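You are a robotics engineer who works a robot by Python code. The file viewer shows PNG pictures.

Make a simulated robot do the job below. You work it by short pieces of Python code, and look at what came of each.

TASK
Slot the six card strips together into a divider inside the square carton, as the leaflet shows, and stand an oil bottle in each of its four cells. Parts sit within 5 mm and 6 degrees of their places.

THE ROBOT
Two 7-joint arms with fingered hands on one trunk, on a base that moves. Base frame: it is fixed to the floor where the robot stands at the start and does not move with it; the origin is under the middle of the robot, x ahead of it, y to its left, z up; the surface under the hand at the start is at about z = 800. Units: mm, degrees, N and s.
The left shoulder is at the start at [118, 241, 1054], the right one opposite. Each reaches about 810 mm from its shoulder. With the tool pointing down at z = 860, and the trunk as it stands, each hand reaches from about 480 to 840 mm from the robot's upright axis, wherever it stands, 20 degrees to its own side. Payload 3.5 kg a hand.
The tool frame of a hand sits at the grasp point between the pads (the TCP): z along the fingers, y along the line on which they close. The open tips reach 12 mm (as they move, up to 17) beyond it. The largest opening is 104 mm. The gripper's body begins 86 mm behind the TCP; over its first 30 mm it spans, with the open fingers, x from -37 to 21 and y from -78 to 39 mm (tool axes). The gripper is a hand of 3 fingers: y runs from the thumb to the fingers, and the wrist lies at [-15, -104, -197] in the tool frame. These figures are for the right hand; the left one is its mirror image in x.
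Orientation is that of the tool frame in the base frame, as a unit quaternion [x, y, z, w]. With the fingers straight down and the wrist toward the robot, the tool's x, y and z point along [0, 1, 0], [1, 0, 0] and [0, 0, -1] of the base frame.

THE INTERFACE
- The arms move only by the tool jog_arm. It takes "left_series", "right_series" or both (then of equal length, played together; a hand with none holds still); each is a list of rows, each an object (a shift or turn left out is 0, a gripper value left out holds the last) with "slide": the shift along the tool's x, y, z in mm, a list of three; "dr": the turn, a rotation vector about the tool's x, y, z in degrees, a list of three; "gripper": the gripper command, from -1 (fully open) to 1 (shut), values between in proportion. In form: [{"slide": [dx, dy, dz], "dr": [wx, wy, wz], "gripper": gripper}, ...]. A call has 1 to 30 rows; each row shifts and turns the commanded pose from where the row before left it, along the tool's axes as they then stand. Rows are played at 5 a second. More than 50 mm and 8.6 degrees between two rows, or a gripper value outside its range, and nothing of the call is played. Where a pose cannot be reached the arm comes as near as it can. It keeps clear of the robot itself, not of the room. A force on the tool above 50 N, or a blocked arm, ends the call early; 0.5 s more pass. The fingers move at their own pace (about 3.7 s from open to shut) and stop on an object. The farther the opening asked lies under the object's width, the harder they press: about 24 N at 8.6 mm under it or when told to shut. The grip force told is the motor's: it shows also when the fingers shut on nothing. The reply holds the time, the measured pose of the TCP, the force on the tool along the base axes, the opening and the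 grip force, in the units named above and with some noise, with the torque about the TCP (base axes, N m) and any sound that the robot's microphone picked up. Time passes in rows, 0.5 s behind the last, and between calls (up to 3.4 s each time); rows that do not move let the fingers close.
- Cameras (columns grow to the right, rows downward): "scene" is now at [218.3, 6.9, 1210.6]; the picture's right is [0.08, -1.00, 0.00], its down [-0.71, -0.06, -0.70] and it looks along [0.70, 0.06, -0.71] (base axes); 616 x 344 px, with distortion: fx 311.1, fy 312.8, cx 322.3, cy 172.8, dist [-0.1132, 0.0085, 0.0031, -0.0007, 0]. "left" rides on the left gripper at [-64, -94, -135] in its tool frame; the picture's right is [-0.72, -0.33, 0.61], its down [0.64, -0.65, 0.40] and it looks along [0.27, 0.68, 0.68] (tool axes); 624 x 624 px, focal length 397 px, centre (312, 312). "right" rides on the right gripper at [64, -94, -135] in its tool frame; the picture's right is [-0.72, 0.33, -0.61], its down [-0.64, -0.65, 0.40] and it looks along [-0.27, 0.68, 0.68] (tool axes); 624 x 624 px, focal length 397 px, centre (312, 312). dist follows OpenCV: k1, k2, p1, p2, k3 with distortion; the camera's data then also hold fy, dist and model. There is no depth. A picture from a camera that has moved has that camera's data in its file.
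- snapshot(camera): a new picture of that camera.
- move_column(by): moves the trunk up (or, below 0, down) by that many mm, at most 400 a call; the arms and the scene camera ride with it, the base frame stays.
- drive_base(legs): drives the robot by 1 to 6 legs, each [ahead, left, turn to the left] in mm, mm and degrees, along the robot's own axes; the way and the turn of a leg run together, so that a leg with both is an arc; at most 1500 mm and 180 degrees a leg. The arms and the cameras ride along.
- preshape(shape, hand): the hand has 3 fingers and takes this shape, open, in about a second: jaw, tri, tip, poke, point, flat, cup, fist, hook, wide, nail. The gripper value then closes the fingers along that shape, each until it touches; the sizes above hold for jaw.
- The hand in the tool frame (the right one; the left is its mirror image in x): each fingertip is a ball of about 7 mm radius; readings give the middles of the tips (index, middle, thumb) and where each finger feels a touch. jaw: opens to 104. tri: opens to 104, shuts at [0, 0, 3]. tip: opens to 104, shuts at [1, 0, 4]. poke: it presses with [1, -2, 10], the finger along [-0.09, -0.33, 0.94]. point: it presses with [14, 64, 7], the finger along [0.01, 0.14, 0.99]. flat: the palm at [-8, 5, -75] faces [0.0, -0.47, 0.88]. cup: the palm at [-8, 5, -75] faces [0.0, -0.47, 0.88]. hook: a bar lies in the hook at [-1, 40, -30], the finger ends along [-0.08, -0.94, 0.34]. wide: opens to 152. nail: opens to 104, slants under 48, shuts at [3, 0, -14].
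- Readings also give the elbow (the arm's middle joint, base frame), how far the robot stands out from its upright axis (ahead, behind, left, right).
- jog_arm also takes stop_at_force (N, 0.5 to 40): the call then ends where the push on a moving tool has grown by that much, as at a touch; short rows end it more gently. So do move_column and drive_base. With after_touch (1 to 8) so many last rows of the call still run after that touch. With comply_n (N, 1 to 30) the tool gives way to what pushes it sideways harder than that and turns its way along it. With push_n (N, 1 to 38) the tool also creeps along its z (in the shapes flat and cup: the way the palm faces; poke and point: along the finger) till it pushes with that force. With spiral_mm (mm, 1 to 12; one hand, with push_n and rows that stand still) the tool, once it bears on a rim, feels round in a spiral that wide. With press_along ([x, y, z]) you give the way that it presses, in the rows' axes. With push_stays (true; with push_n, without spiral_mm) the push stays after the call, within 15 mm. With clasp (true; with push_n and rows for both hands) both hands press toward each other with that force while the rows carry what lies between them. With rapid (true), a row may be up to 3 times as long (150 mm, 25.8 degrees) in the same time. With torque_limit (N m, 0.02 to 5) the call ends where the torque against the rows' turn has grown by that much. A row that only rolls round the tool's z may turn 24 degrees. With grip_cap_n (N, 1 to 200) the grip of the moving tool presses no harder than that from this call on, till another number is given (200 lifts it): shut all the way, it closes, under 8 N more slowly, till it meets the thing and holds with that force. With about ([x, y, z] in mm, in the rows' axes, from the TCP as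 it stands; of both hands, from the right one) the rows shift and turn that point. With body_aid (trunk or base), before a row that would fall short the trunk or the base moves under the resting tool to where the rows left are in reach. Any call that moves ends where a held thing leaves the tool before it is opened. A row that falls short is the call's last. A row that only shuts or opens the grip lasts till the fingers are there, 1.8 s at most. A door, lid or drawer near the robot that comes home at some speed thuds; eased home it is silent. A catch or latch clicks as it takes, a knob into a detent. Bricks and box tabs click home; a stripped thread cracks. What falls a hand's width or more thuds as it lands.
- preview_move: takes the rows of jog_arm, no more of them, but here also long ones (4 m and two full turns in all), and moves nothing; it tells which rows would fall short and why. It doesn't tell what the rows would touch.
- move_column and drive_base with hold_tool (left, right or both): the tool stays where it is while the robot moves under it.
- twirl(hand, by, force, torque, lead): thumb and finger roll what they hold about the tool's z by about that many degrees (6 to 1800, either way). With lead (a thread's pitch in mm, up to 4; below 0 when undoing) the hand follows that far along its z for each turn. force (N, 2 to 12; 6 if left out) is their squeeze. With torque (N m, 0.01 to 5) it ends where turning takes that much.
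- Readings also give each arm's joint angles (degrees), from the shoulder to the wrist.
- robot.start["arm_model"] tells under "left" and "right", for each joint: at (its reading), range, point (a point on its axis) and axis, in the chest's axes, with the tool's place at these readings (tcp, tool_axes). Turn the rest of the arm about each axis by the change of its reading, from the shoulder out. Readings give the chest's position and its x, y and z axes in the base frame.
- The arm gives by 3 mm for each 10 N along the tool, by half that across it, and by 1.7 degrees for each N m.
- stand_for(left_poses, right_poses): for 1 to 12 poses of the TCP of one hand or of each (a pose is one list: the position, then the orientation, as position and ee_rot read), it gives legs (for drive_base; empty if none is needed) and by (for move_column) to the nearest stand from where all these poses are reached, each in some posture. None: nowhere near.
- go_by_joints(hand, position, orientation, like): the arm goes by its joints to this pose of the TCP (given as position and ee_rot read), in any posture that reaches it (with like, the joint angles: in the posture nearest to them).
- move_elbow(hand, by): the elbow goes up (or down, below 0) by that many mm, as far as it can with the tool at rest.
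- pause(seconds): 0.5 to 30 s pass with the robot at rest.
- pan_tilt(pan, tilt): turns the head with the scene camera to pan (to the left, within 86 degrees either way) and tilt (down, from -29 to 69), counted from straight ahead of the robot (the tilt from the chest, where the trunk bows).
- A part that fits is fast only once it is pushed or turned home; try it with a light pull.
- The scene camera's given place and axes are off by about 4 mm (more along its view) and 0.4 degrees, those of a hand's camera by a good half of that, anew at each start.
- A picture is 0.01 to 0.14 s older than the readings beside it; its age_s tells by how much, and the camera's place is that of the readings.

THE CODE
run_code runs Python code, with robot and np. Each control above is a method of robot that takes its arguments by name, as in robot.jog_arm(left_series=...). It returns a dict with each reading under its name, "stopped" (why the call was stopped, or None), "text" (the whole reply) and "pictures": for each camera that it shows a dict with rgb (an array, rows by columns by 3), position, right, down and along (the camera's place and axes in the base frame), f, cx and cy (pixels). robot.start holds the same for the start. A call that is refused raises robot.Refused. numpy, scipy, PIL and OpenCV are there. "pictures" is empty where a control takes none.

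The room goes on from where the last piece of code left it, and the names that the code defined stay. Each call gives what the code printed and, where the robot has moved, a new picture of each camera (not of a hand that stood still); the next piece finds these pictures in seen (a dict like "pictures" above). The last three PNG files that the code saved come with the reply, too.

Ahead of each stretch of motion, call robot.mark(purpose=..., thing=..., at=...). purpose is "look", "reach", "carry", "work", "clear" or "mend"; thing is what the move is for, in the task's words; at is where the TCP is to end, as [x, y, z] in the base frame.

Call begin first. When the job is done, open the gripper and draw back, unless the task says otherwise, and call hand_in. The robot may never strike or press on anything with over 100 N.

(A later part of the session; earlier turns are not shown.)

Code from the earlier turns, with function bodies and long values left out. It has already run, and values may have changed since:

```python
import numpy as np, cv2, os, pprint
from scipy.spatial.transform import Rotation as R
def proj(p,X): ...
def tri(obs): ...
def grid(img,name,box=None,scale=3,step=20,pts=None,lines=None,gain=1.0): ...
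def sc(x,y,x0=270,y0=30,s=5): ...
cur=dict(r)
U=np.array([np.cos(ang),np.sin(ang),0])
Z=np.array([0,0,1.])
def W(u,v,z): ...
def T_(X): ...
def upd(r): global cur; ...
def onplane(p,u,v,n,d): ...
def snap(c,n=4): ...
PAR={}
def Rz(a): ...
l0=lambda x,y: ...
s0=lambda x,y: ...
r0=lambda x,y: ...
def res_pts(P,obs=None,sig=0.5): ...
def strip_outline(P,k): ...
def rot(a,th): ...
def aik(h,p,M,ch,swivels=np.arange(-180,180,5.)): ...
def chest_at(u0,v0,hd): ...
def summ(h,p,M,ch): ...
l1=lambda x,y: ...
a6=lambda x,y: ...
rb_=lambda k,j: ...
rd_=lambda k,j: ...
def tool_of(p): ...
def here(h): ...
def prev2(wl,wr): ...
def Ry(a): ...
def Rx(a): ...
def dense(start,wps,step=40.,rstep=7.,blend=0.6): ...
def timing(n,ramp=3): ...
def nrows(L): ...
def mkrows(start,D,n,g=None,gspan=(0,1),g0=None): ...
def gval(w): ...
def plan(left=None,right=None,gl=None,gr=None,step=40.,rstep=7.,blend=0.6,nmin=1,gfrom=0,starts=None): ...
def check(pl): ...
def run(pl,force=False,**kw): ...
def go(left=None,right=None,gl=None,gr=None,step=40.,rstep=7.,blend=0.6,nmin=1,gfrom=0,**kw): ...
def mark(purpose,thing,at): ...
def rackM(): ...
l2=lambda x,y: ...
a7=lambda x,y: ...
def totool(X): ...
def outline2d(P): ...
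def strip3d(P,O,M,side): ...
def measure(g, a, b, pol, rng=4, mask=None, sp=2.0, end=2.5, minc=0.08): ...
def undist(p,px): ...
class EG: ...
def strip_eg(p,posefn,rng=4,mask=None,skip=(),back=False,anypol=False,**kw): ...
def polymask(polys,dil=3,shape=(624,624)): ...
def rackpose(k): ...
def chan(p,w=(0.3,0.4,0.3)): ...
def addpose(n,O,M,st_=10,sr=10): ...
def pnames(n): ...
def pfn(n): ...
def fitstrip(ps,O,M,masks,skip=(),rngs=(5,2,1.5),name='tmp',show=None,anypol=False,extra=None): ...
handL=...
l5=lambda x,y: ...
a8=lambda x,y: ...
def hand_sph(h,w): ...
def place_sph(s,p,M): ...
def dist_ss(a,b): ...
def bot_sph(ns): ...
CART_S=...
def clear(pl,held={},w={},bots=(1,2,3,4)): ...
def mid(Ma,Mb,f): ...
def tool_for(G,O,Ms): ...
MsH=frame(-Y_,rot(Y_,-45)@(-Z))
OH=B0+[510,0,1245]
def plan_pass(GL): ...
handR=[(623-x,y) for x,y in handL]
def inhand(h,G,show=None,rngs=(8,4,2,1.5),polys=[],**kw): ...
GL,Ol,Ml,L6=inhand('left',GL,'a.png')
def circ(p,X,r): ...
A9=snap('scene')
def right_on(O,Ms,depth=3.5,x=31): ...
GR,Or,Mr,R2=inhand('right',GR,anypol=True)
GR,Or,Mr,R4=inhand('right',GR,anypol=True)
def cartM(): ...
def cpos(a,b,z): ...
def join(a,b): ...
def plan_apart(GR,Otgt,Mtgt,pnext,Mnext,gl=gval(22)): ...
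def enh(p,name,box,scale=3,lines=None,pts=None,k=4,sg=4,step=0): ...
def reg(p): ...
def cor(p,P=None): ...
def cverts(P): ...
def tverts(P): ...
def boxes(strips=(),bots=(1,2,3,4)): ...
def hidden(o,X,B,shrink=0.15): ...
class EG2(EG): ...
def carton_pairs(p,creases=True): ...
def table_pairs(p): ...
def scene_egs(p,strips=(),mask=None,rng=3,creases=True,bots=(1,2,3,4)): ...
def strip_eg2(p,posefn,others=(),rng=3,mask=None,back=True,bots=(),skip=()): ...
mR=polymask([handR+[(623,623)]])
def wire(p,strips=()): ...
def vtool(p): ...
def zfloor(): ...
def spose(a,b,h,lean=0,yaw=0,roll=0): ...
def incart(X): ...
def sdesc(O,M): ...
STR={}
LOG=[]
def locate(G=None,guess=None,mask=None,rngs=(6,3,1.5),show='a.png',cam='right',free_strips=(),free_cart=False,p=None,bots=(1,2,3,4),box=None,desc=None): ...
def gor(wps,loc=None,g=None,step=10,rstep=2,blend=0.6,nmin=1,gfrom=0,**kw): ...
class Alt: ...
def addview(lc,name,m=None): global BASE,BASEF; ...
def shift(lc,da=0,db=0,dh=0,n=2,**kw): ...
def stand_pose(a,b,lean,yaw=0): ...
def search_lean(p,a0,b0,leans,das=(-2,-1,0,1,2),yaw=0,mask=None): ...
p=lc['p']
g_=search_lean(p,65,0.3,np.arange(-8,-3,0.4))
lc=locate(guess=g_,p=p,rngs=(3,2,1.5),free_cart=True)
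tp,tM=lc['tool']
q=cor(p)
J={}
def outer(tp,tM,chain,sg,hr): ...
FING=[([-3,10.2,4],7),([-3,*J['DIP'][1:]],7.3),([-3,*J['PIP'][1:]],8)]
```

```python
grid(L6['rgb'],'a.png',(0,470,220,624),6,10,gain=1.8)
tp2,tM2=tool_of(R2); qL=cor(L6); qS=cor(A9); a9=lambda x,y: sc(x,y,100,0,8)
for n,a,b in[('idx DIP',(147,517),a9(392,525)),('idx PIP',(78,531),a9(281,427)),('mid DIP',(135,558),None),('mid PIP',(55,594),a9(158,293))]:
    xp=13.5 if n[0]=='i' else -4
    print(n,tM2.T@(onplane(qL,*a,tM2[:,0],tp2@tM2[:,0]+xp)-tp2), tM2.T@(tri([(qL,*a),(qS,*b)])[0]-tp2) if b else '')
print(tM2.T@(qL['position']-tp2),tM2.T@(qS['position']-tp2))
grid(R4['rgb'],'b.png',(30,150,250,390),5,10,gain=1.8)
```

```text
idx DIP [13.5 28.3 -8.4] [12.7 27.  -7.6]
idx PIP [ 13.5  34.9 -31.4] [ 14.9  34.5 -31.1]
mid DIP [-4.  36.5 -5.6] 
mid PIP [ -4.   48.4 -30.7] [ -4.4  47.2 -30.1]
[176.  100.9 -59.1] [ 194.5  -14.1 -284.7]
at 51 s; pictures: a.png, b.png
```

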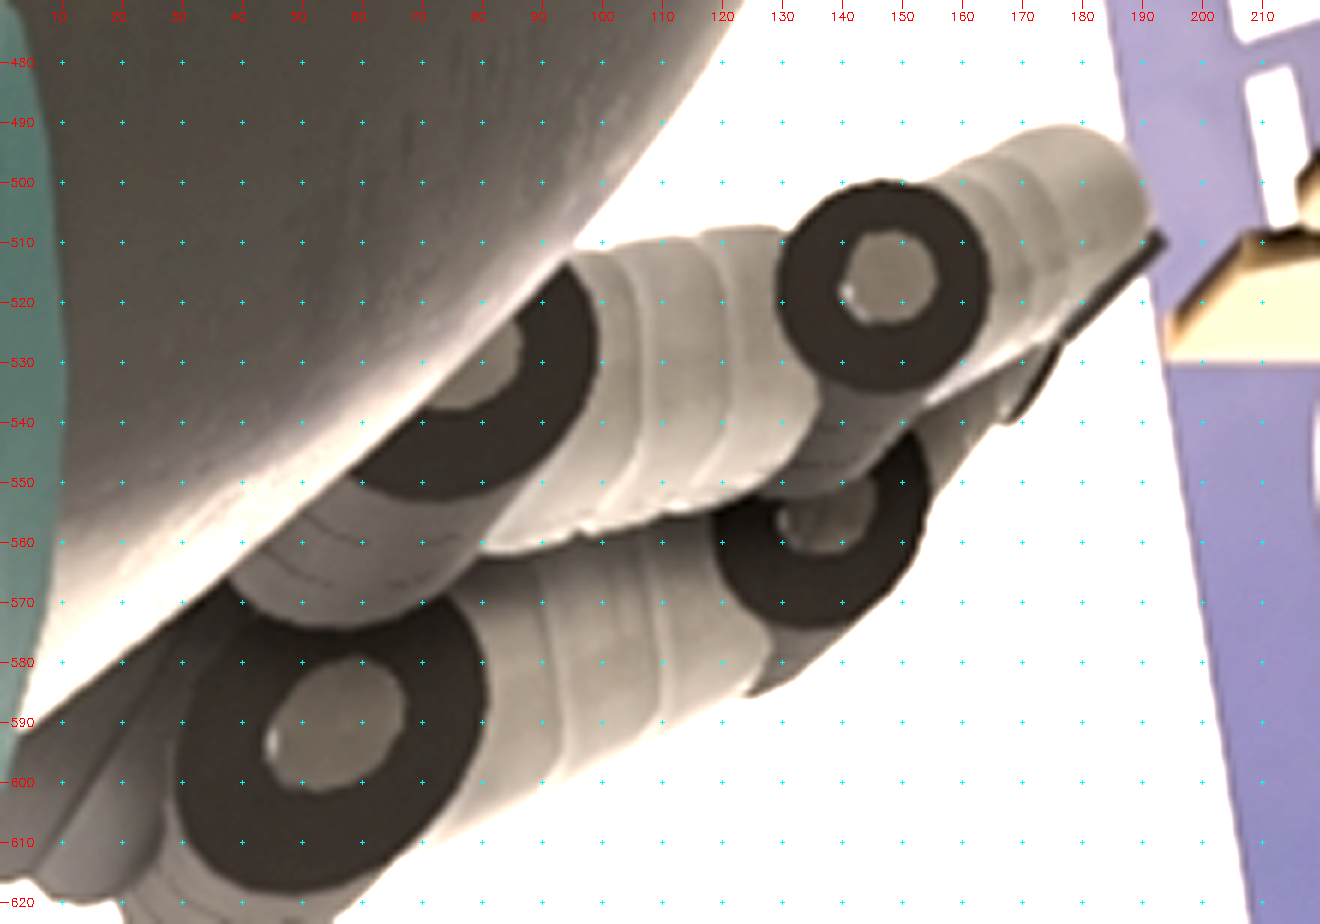

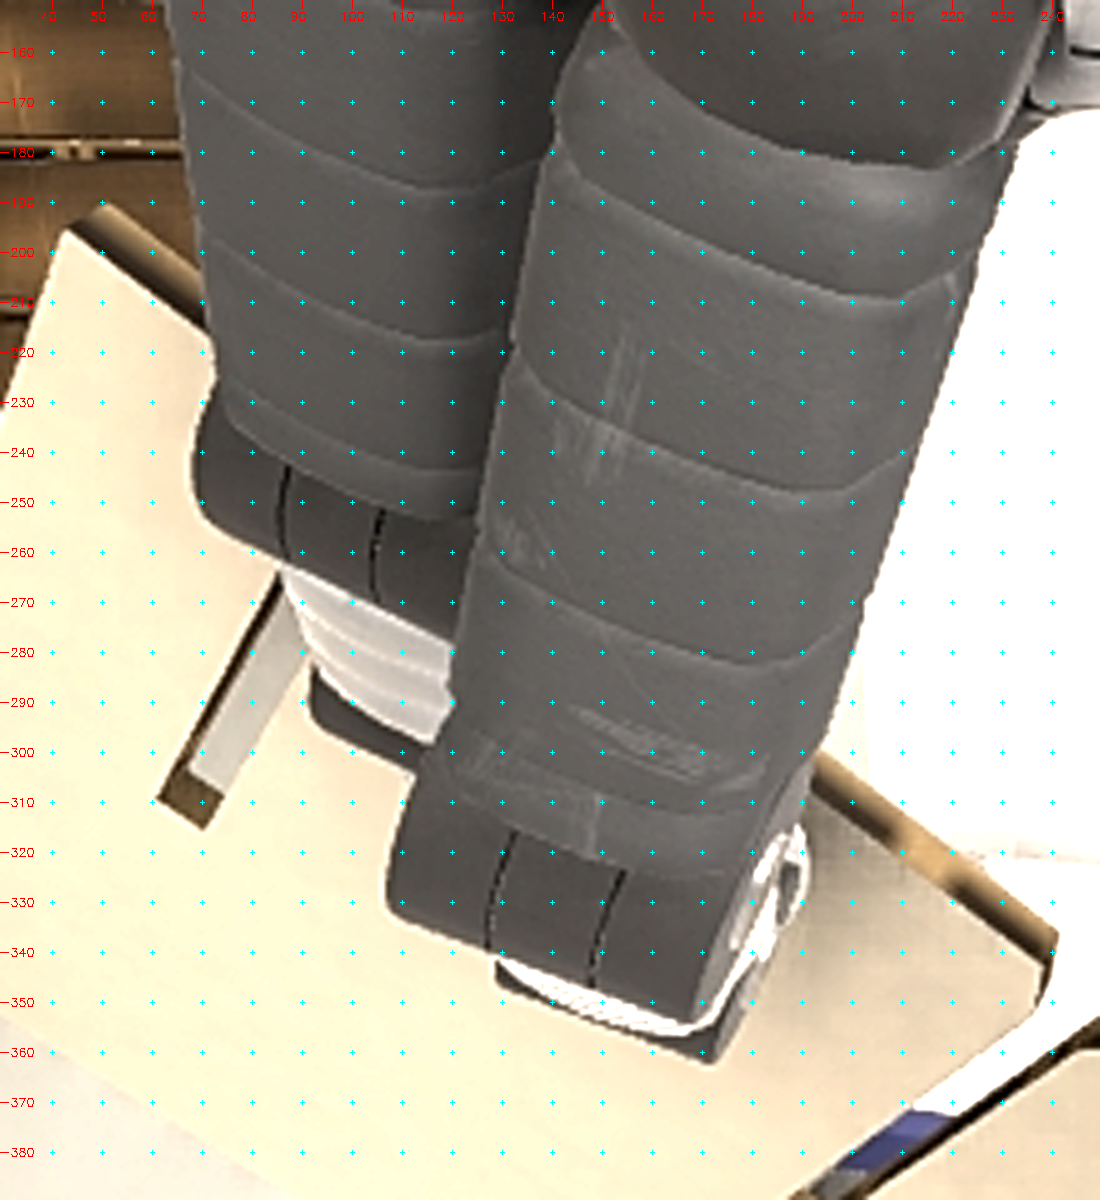

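```python
TH=np.array([0,-12.2,3]); IX=np.array([6,10.2,4]); MD=np.array([-10.7,10.5,3.7])
MIDF=[(MD,6.8),([-11,27.2,-3.5],7.3),([-11,42,-27],8)]; IDXF=[(IX,6.5),([6,21.4,-6],7),([6,31.6,-29.4],8)]; THF=[(TH,8),([0,-20.6,-15],8.6),([0,-38,-48],12)]
HR=PAR['cH']-PAR['cf']
def gap_to_strip(c,r_,S_):
    l=S_[1].T@(c-S_[0]); return np.hypot(max(abs(l[1])-2,0),max(-l[2],0))-r_
def cage(p2,M2,S_,sg=1):
    return 'gaps th %.1f ix %.1f md %.1f'%tuple(gap_to_strip(p2+M2@c,r_,S_) for c,r_ in((TH,8),(IX,6.5),(MD,6.5)))+' h th %.1f ix %.1f md %.1f'%tuple(incart(p2+M2@c)[2] for c in(TH,IX,MD))+' wall %.1f'%(89.6-max(outer(p2,M2,c,sg,HR) for c in(MIDF,IDXF,THF)))+' body %.0f'%dist_ss(place_sph(hand_sph('right',8)[15:],p2,M2),CART_S)
print(cage(tp,tM,lc['S']))
def cage_pose(S_,th,roll,hth,gap=0,b=-30.5):
    M2=cartM()@Rz(1.5)@Ry(roll)@Rx(-th); c=S_[0]+S_[1]@[b,-(10+gap),PAR['sH']-hth]; return c-M2@TH,M2
for th,roll,hth in[(26,-8,102),(30,-8,100),(30,-8,101.5),(30,-12,101),(34,-8,100)]:
    up=stand_pose(65.2,0.1,0); print(th,roll,hth,cage(*cage_pose(up,th,roll,hth,1.5),up))
```

```text
gaps th 0.1 ix 4.1 md 3.6 h th 100.5 ix 102.5 md 103.8 wall -2.0 body 56
26 -8 102 gaps th 1.5 ix 0.8 md 0.8 h th 102.0 ix 110.0 md 112.7 wall -0.2 body 36
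30 -8 100 gaps th 1.5 ix 0.1 md 0.0 h th 100.0 ix 109.4 md 112.1 wall 1.4 body 24
30 -8 101.5 gaps th 1.5 ix 0.1 md 0.6 h th 101.5 ix 110.9 md 113.6 wall 2.6 body 25
30 -12 101 gaps th 1.5 ix 0.1 md 0.6 h th 101.0 ix 109.9 md 113.7 wall 2.5 body 19
34 -8 100 gaps th 1.5 ix -0.7 md -0.2 h th 100.0 ix 110.7 md 113.5 wall 4.4 body 14
at 51 s; pictures: none, as the robot has not moved
```

```python
w1=cage_pose(stand_pose(65.2,0.1,-6.8),22,-6,101); w2=cage_pose(stand_pose(65.2,0.1,-3.3),28,-8,101)
mark('carry','card strip',cage_pose(stand_pose(65.2,0.1,0),28,-8,101,1.5)[0])
pl=plan(right=[w1,w2],step=1.8,rstep=2.0,blend=0.8,starts={'right':lc['tool']}); clear(pl)
run(pl,stop_at_force=3); print(cur['right_contact_force'],cur['right_grip_width'],cur.get('right_touch'))
mRc=polymask([handR+[(623,623)],[(262,400),(300,390),(400,440),(385,470),(345,472),(262,440)]])
p=snap('right'); lc=locate(p=p,mask=mRc,show=None,free_cart=True,rngs=(8,4,2))
g_=search_lean(p,65.2,0.1,np.arange(-6,1.1,0.35),das=(-1,0,1),mask=mRc); lc=locate(guess=g_,p=p,mask=mRc,rngs=(3,2,1.5),free_cart=True,box=(0,0,624,624)); print(cage(*lc['tool'],lc['S']))
```

```text
14 rows {'right-carton': (6, 0), 'right-wall': (49, 0)}
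[-0.1, 0.5, 0.1] 5.3 None
fit [(177, 0.19), (78, 0.24)] nuis [1.1, 2.19, 0.17, 0.3, -0.23, -0.03] cart [761.48, 17.58, 1.12]
TCP [57.91, -30.04, 107.51]
[(437, 65.2, np.float64(-3.200000000000003)), (418, 65.2, np.float64(-3.5500000000000025)), (417, 64.2, np.float64(-2.850000000000003))]
fit [(173, 0.2), (79, 0.21), (535, 0.1)] nuis [1.17, 2.63, -0.02, 0.39, -0.22, -0.06] cart [761.38, 17.28, 1.26]
held foot a=64.67 b=0.65 h=0.01 | top a=58.56 b=0.70 h=110.20 | yaw=-0.11 lean=-3.17 roll=-0.03
TCP [57.74, -30.03, 107.55]
in tool [30.1  3.3 -6.1] [ 9.  24.3  2.7]
gaps th 0.9 ix 1.5 md 1.4 h th 99.3 ix 107.9 md 110.7 wall 4.3 body 29
at 54 s; pictures: scene, right, a.png
```

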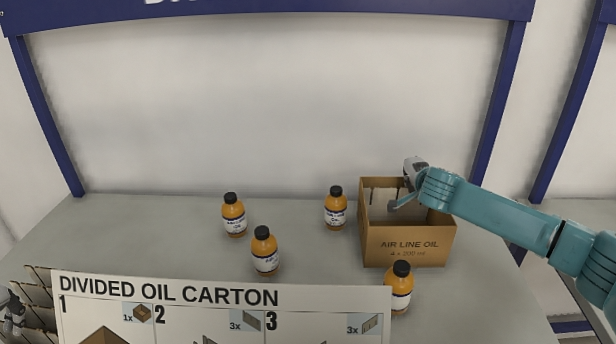

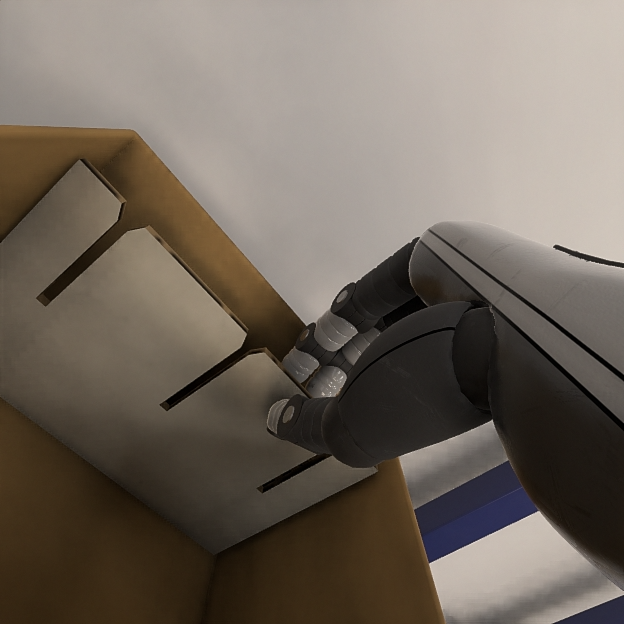

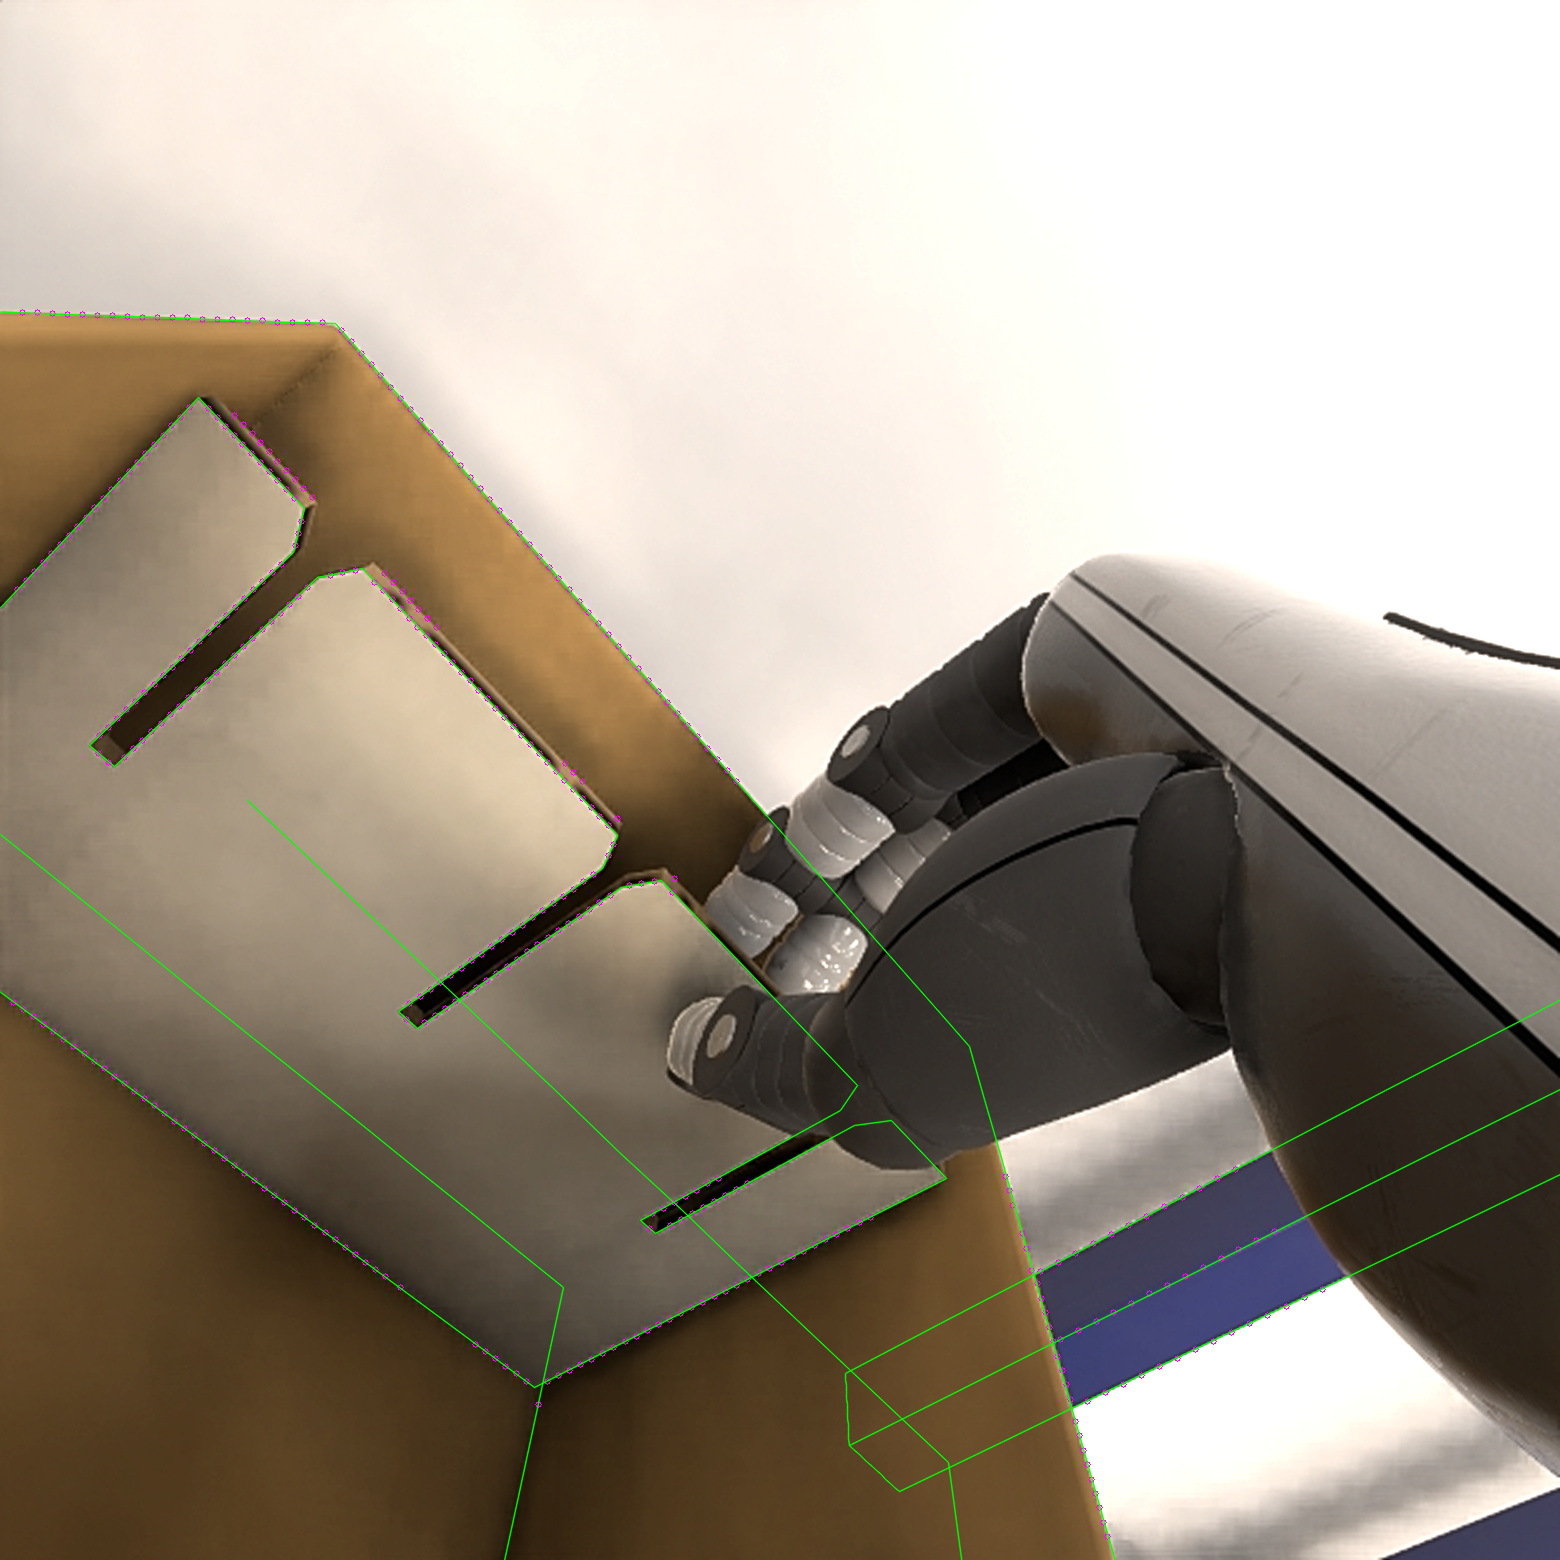

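```python
PAR.update(cu=762.6,cv=19.1,ca=0.84)
_se=scene_egs
TW=[1.0]
def scene_egs(*a,**k):
    E=_se(*a,**k); E[1].sig=0.6/TW[0]; return E
TW[0]=0.15
for n in reg(p): PAR[n]=0
lc=locate(p=p,mask=mRc,show=None,rngs=(8,4,2)); g_=search_lean(p,65,0.3,np.arange(-4,-2,0.3),das=(-0.5,0,0.5),mask=mRc); lc=locate(guess=g_,p=p,mask=mRc,rngs=(3,2,1.5),show=None)
shift(lc,4.2,0,1.0,n=6)
def look_stand(a,b,leans,mask=None,show='a.png',**kw):
    mask=mRc if mask is None else mask
    p=snap('right'); l=locate(p=p,mask=mask,show=None,rngs=(8,4,2),**kw); LOG.pop()
    g_=search_lean(p,a,b,leans,das=(-1,0,1),mask=mask); l=locate(guess=g_,p=p,mask=mask,rngs=(3,2,1.5),show=show,box=(0,0,624,624),**kw); print(cage(*l['tool'],l['S'],1 if a>0 else -1)); return l
lc=look_stand(65,0.3,np.arange(-3,2.1,0.35),show=None)
```

```text
fit [(175, 0.2), (79, 0.43)] nuis [-0.19, 0.24, 0.63, 0.04, -0.02, 0.06] cart [762.6, 19.1, 0.84]
TCP [57.69, -30.09, 107.53]
[(562, 64.5, np.float64(-3.1000000000000005)), (545, 65, np.float64(-3.4000000000000004)), (541, 65, np.float64(-3.7))]
fit [(171, 0.18), (79, 0.39), (535, 0.1)] nuis [-0.31, 0.21, 0.61, 0.04, 0.01, 0.05] cart [762.6, 19.1, 0.84]
held foot a=64.61 b=0.65 h=0.01 | top a=58.53 b=0.67 h=110.20 | yaw=-0.09 lean=-3.16 roll=-0.02
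TCP [57.69, -30.06, 107.54]
in tool [30.1  3.3 -6.1] [ 9.  24.3  2.7]
fit [(170, 0.19), (82, 0.36)] nuis [-0.26, -0.04, -0.46, 0.01, -0.06, 0.11] cart [762.6, 19.1, 0.84]
TCP [61.7, -29.95, 109.09]
[(584, 65, np.float64(-0.1999999999999993)), (567, 64, np.float64(0.5000000000000009)), (558, 64, np.float64(0.1500000000000008))]
fit [(170, 0.2), (83, 0.36), (550, 0.1)] nuis [-0.25, -0.03, -0.47, 0.02, -0.06, 0.11] cart [762.6, 19.1, 0.84]
held foot a=64.66 b=0.60 h=-0.07 | top a=64.44 b=0.70 h=110.29 | yaw=-0.09 lean=-0.11 roll=-0.05
TCP [61.69, -29.96, 109.09]
in tool [30.2  4.3 -3.9] [ 9.  27.3  2.7]
gaps th 2.2 ix -0.3 md -0.3 h th 100.8 ix 109.4 md 112.2 wall 1.6 body 30
at 56 s; pictures: scene, right
```

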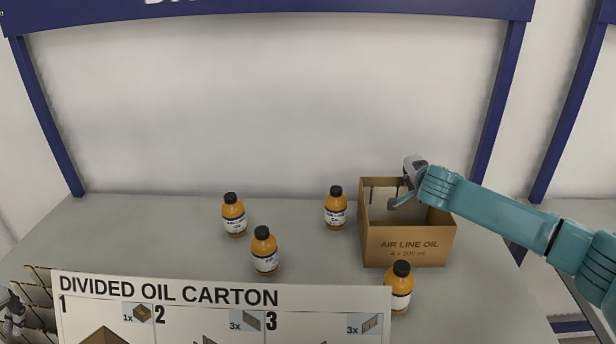

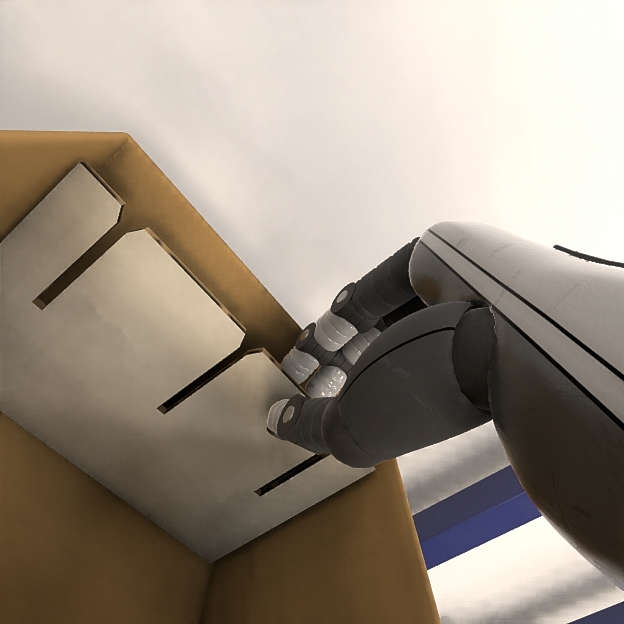

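```python
mark('clear','card strip',lc['tool'][0]+Z*40)
shift(lc,0,0,4.0,n=4)
lc=look_stand(64.7,0.6,np.arange(-2,2.1,0.35),show=None)
if abs(R.from_matrix(cartM().T@lc['S'][1]).as_euler('ZXY',degrees=True)[1])<0.35:
    tp,tM=lc['tool']; gor([(tp+Z*6-U*0.7,tM),(tp+Z*35-U*12,tM)],lc,step=4)
    lc=look_stand(64.7,0.6,np.arange(-2,2.1,0.35),show=None)
```

```text
fit [(169, 0.2), (90, 0.36)] nuis [-0.99, 0.44, -1.47, 0.07, 0.0, -0.03] cart [762.6, 19.1, 0.84]
TCP [62.77, -29.84, 112.95]
[(605, 64.7, np.float64(0.8000000000000007)), (590, 64.7, np.float64(1.5000000000000009)), (570, 64.7, np.float64(1.850000000000001))]
fit [(167, 0.18), (90, 0.35), (558, 0.1)] nuis [-1.02, 0.43, -1.46, 0.07, 0.01, -0.03] cart [762.6, 19.1, 0.84]
held foot a=64.75 b=0.56 h=-0.05 | top a=67.35 b=0.65 h=110.28 | yaw=-0.06 lean=1.35 roll=-0.05
TCP [62.77, -29.83, 112.95]
in tool [30.7  4.2  0.3] [ 9.1 28.8  2.8]
gaps th 3.9 ix -1.1 md 0.6 h th 104.7 ix 113.3 md 116.1 wall 3.9 body 34
at 57 s; pictures: scene, right
```

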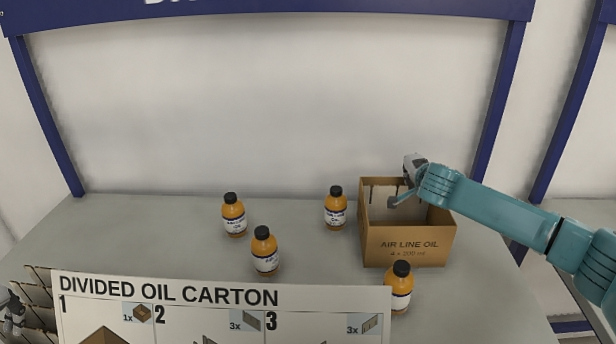

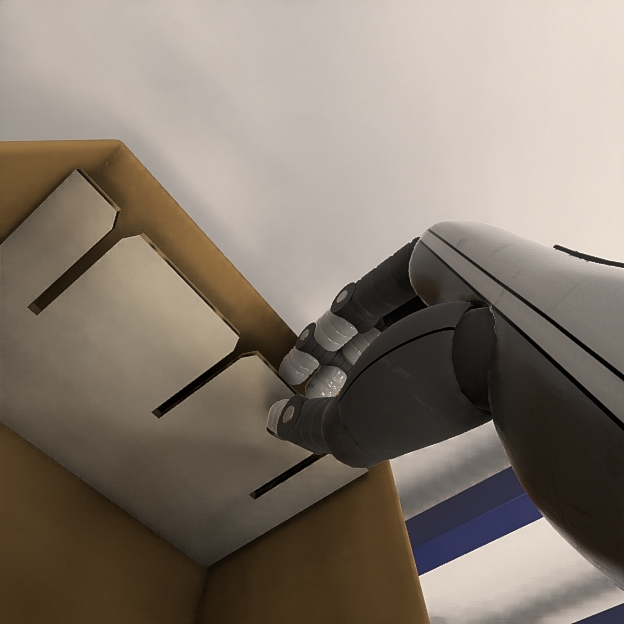

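```python
def quick(lc,n=1):
    p=snap('right',n); reg(p)
    for a,b in zip(reg(p),reg(lc['p'])): PAR[a]=PAR[b]
    f=incart(lc['S'][0]+lc['S'][1][:,2]*PAR['sH'])
    g_=search_lean(p,f[0],f[1],np.arange(-2,3.1,0.35),das=(0,),mask=mRc); return locate(guess=g_,p=p,mask=mRc,rngs=(3,2,1.5),show=None)
l=quick(lc)
for i in range(3):
    upd(robot.pause(seconds=0.5)); print(cur['t'],cur.get('right_touch')); l=quick(lc)
```

```text
[(603, np.float64(64.74512744283356), np.float64(0.8000000000000007)), (592, np.float64(64.74512744283356), np.float64(1.5000000000000009)), (566, np.float64(64.74512744283356), np.float64(1.850000000000001))]
fit [(169, 0.19), (90, 0.35), (558, 0.1)] nuis [-1.01, 0.45, -1.48, 0.07, 0.01, -0.03] cart [762.6, 19.1, 0.84]
held foot a=64.73 b=0.56 h=-0.04 | top a=67.33 b=0.65 h=110.29 | yaw=-0.06 lean=1.35 roll=-0.05
TCP [62.76, -29.84, 112.96]
in tool [30.7  4.2  0.3] [ 9.1 28.8  2.8]
57.5 None
[(604, np.float64(64.74512744283356), np.float64(0.10000000000000053)), (589, np.float64(64.74512744283356), np.float64(-0.24999999999999956)), (586, np.float64(64.74512744283356), np.float64(-0.5999999999999996))]
fit [(168, 0.18), (90, 0.37), (567, 0.11)] nuis [-1.04, 0.56, -1.66, 0.1, 0.02, -0.03] cart [762.6, 19.1, 0.84]
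held foot a=64.73 b=0.55 h=-0.05 | top a=64.17 b=0.63 h=110.31 | yaw=-0.08 lean=-0.29 roll=-0.04
TCP [62.66, -30.01, 112.9]
in tool [30.7  1.5 -1.2] [ 9.  27.2  2.7]
58.1 None
[(611, np.float64(64.74512744283356), np.float64(0.10000000000000053)), (603, np.float64(64.74512744283356), np.float64(-0.5999999999999996)), (574, np.float64(64.74512744283356), np.float64(-0.24999999999999956))]
fit [(164, 0.18), (90, 0.37), (570, 0.11)] nuis [-1.0, 0.45, -1.64, 0.08, 0.01, -0.03] cart [762.6, 19.1, 0.84]
held foot a=64.73 b=0.57 h=-0.07 | top a=64.56 b=0.64 h=110.29 | yaw=-0.07 lean=-0.09 roll=-0.04
TCP [62.68, -29.99, 112.82]
in tool [30.7  1.8 -1.1] [ 9.1 27.4  2.8]
58.6 None
[(601, np.float64(64.74512744283356), np.float64(0.10000000000000053)), (598, np.float64(64.74512744283356), np.float64(-0.24999999999999956)), (586, np.float64(64.74512744283356), np.float64(-0.9499999999999997))]
fit [(162, 0.18), (89, 0.38), (564, 0.11)] nuis [-1.0, 0.51, -1.54, 0.08, 0.0, -0.02] cart [762.6, 19.1, 0.84]
held foot a=64.74 b=0.56 h=-0.07 | top a=64.10 b=0.63 h=110.29 | yaw=-0.07 lean=-0.34 roll=-0.03
TCP [62.71, -29.95, 112.83]
in tool [30.7  1.4 -1.3] [ 9.  27.1  2.8]
at 59 s; pictures: scene
```

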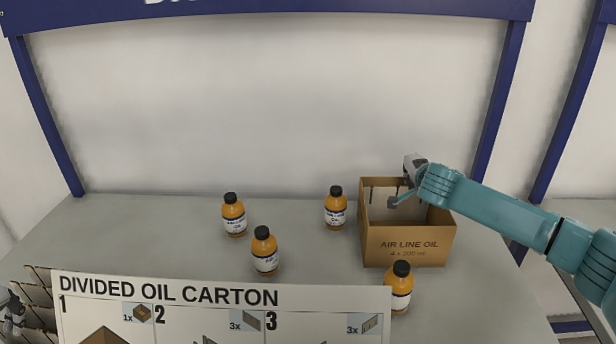

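```python
import io,contextlib
def lean_of(S_): return R.from_matrix(cartM().T@S_[1]).as_euler('ZXY',degrees=True)[1]
def watch(lc,ts):
    out=[]
    for t in ts:
        upd(robot.pause(seconds=t))
        with contextlib.redirect_stdout(io.StringIO()): l=quick(lc); LOG.pop()
        out.append((cur['t'],round(float(lean_of(l['S'])),2)))
    print(out); return l
l=watch(lc,[2,0.5,0.6])
print(cage(*l['tool'],l['S']))
```

```text
[(60.9, -0.11), (61.4, -0.1), (62.0, -0.1)]
gaps th 1.3 ix 1.2 md 2.4 h th 104.6 ix 113.2 md 115.9 wall 3.9 body 34
at 62 s; pictures: scene
```

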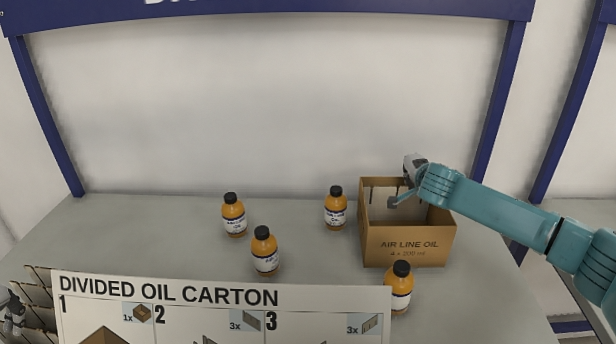

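```python
lc=l; tp,tM=lc['tool']; Ac=cartM()[:,1]
gor([(tp+Z*2.5-Ac*1.6,tM),(tp+Z*9-Ac*3.5,tM),(tp+Z*30-Ac*10,tM)],lc,step=3)
lc=look_stand(64.7,0.6,np.arange(-2,2.1,0.35),show=None)
STR['far']=lc['S']
```

```text
fit [(163, 0.14), (130, 0.33)] nuis [-1.88, 0.96, -0.66, 0.11, -0.08, -0.07] cart [762.6, 19.1, 0.84]
TCP [52.77, -29.6, 142.49]
[(572, 65.7, np.float64(-0.24999999999999956)), (571, 65.7, np.float64(-0.9499999999999997)), (570, 64.7, np.float64(0.4500000000000006))]
fit [(164, 0.14), (129, 0.33), (564, 0.1)] nuis [-1.87, 0.95, -0.65, 0.11, -0.08, -0.07] cart [762.6, 19.1, 0.84]
held foot a=65.02 b=0.27 h=-0.01 | top a=64.84 b=0.44 h=110.36 | yaw=-0.03 lean=-0.09 roll=-0.09
TCP [52.78, -29.6, 142.48]
in tool [34.5 -2.8 29.6] [ 9.  27.4  2.8]
gaps th 22.8 ix 25.9 md 28.7 h th 134.2 ix 142.8 md 145.6 wall 1000000089.6 body 64
at 65 s; pictures: scene, right
```

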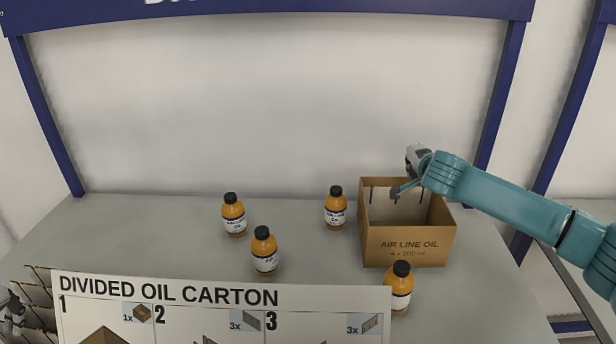

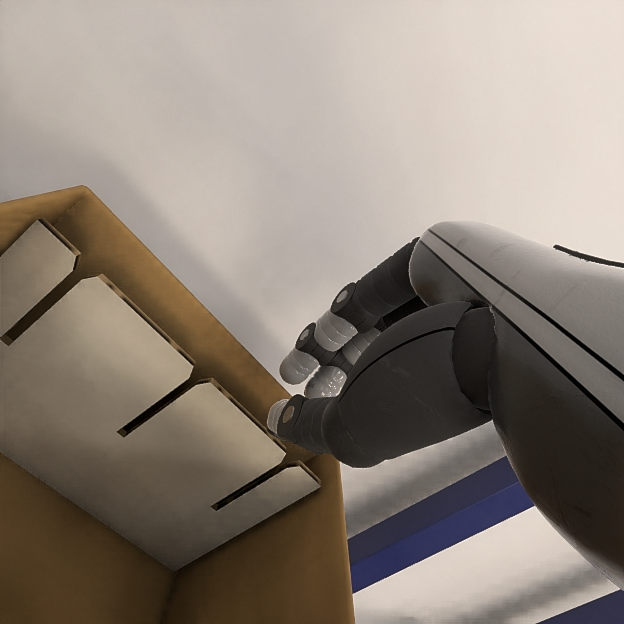

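```python
def rack_look(k,show=None):
    p=snap('left'); O,M=rackpose(k)(PAR); q=cor(p)
    rk=proj(q,[O+M@np.array(x) for x in[(-80,-2,88),(80,-2,88),(80,-25,125),(-80,-25,125),(-80,-2,125)]])
    O1,M1=fitstrip(p,O,M,polymask([handL,rk]),skip=(20,),rngs=(7,3,1.5),show=show); print('vs model',M.T@(O1-O),R.from_matrix(M.T@M1).as_rotvec(degrees=True))
    assert np.linalg.norm(O1-O)<6
    return O1,M1,tool_of(p)
def pick(k,x=-40,beta=15,depth=10):
    O,M,T0=rack_look(k); Mg=M@Rz(-1)@Ry(beta); pg=O+M@[x,0.6,depth]
    mark('reach','card strip',pg)
    r=run(plan(left=[(pg-M[:,1]*1.2,Mg)],gl=gval(12.5),step=5,starts={'left':T0}),stop_at_force=4)
    assert not r['stopped']
    O,M,T0=rack_look(k); d=T0[1].T@(O+M@[x,0.6,depth]-T0[0]); print('trim',d)
    upd(robot.jog_arm(left_series=[{'slide':[float(v) for v in d],'gripper':1},{'gripper':1}],grip_cap_n=10))
    print(cur['left_grip_width'],cur['left_grasp_force'],cur.get('left_touch'),cur['left_contact_force'])
    assert cur['left_grasp_force']>6 and len(cur.get('left_touch',[]))>=2
GL0=GL
pick(1)
def plan_pass(GL):
    pl0,Ml0=here('left'); pr0,Mr0=here('right'); pL,MLh=tool_for(GL,OH,MsH); pR,MR=right_on(OH,MsH,-36); u0=T_(pl0)[0]
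    a=plan(left=[(pl0+Z*40,Ml0)],right=[(pr0+Z*30,Mr0)],step=12)
    b=plan(left=[(W(u0,665,1140),mid(Ml0,MLh,0.08)),(W(445,570,1240),mid(Ml0,MLh,0.5)),(pL,MLh)],right=[(pr0+Z*150-U*60,mid(Mr0,MR,0.1)),(pR+[10,-90,10],mid(Mr0,MR,0.85)),(pR,MR)],gr=gval(20),blend=1.2,starts={'left':(pl0+Z*40,Ml0),'right':(pr0+Z*30,Mr0)})
    return join(a,b)
pl=plan_pass(GL0); clear(pl,{'left':GL0},{'right':22}); print(check(pl))
```

```text
rms 0.76 tmp_t0=-0.76(0.07) tmp_t1=-1.83(0.07) tmp_t2=-0.87(0.14) tmp_r0=-0.03(0.07) tmp_r1=-0.08(0.06) tmp_r2=0.08(0.04)
n [315]
vs model [-0.8 -1.8 -0.9] [-0.  -0.1  0.1]
rms 0.73 tmp_t0=-1.41(0.07) tmp_t1=-2.35(0.08) tmp_t2=-1.44(0.10) tmp_r0=-0.06(0.08) tmp_r1=-0.17(0.05) tmp_r2=0.09(0.04)
n [308]
vs model [-1.4 -2.3 -1.4] [-0.1 -0.2  0.1]
trim [-0.9  1.4 -0.7]
0.0 9.3 [[-5.9, 0.5, 5.2], [11.5, 0.3, 4.0], [0.6, -3.8, 3.8]] [0.1, 0.6, -0.7]
26 rows {'leftobj-leaf': (44, 15), 'right-carton': (29, 0), 'right-wall': (53, 5), 'left-right': (41, 23), 'leftobj-right': (25, 24)}
(True, ['every row is in reach'])
at 69 s; pictures: scene, left
```

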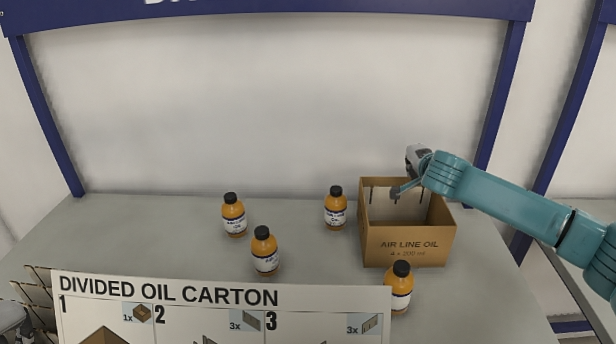

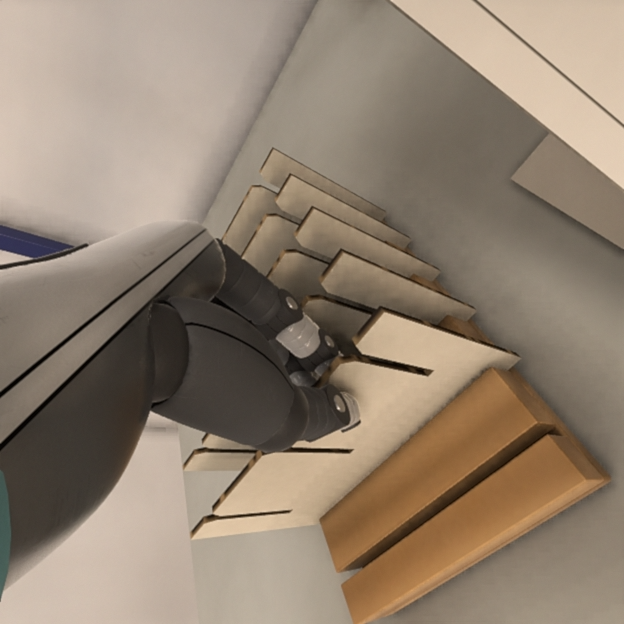

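```python
mark('carry','card strip',tool_for(GL0,OH,MsH)[0])
run(pl); print(cur['left_grasp_force'],cur.get('left_touch'))
GL,Ol,Ml,L7=inhand('left',GL0,'a.png',rngs=(12,6,3,1.5))
tp,tM=here('right'); GR,Or,Mr,R7=inhand('right',(tM.T@(Ol-tp),tM.T@Ml),'b.png',rngs=(10,5,2,1.5),anypol=True)
print(Ml.T@(Or-Ol),R.from_matrix(Ml.T@Mr).as_rotvec(degrees=True))
```

```text
10.2 [[-6.8, 1.7, 3.5], [11.0, 1.4, 3.9], [0.6, -2.8, 3.0]]
rms 0.46 tmp_t0=-8.21(0.16) tmp_t1=-9.91(0.15) tmp_t2=-5.04(0.12) tmp_r0=-1.67(0.13) tmp_r1=-2.08(0.09) tmp_r2=-0.13(0.07)
n [187]
left strip in tool [35.6 -8.4 -5.7] [-17.4   3.6   1.8] world [ 494.8  350.5 1240.7]
rms 0.90 tmp_t0=1.07(0.12) tmp_t1=-6.27(0.13) tmp_t2=9.54(0.23) tmp_r0=0.79(0.10) tmp_r1=-0.85(0.13) tmp_r2=-1.03(0.08)
n [49]
right strip in tool [40.2 10.  42.1] [  2.9   4.8 177.4] world [ 499.5  358.8 1234.4]
[ 1.1 -6.3  9.5] [ 0.8 -0.8 -1. ]
at 74 s; pictures: scene, right, left, a.png, b.png
```

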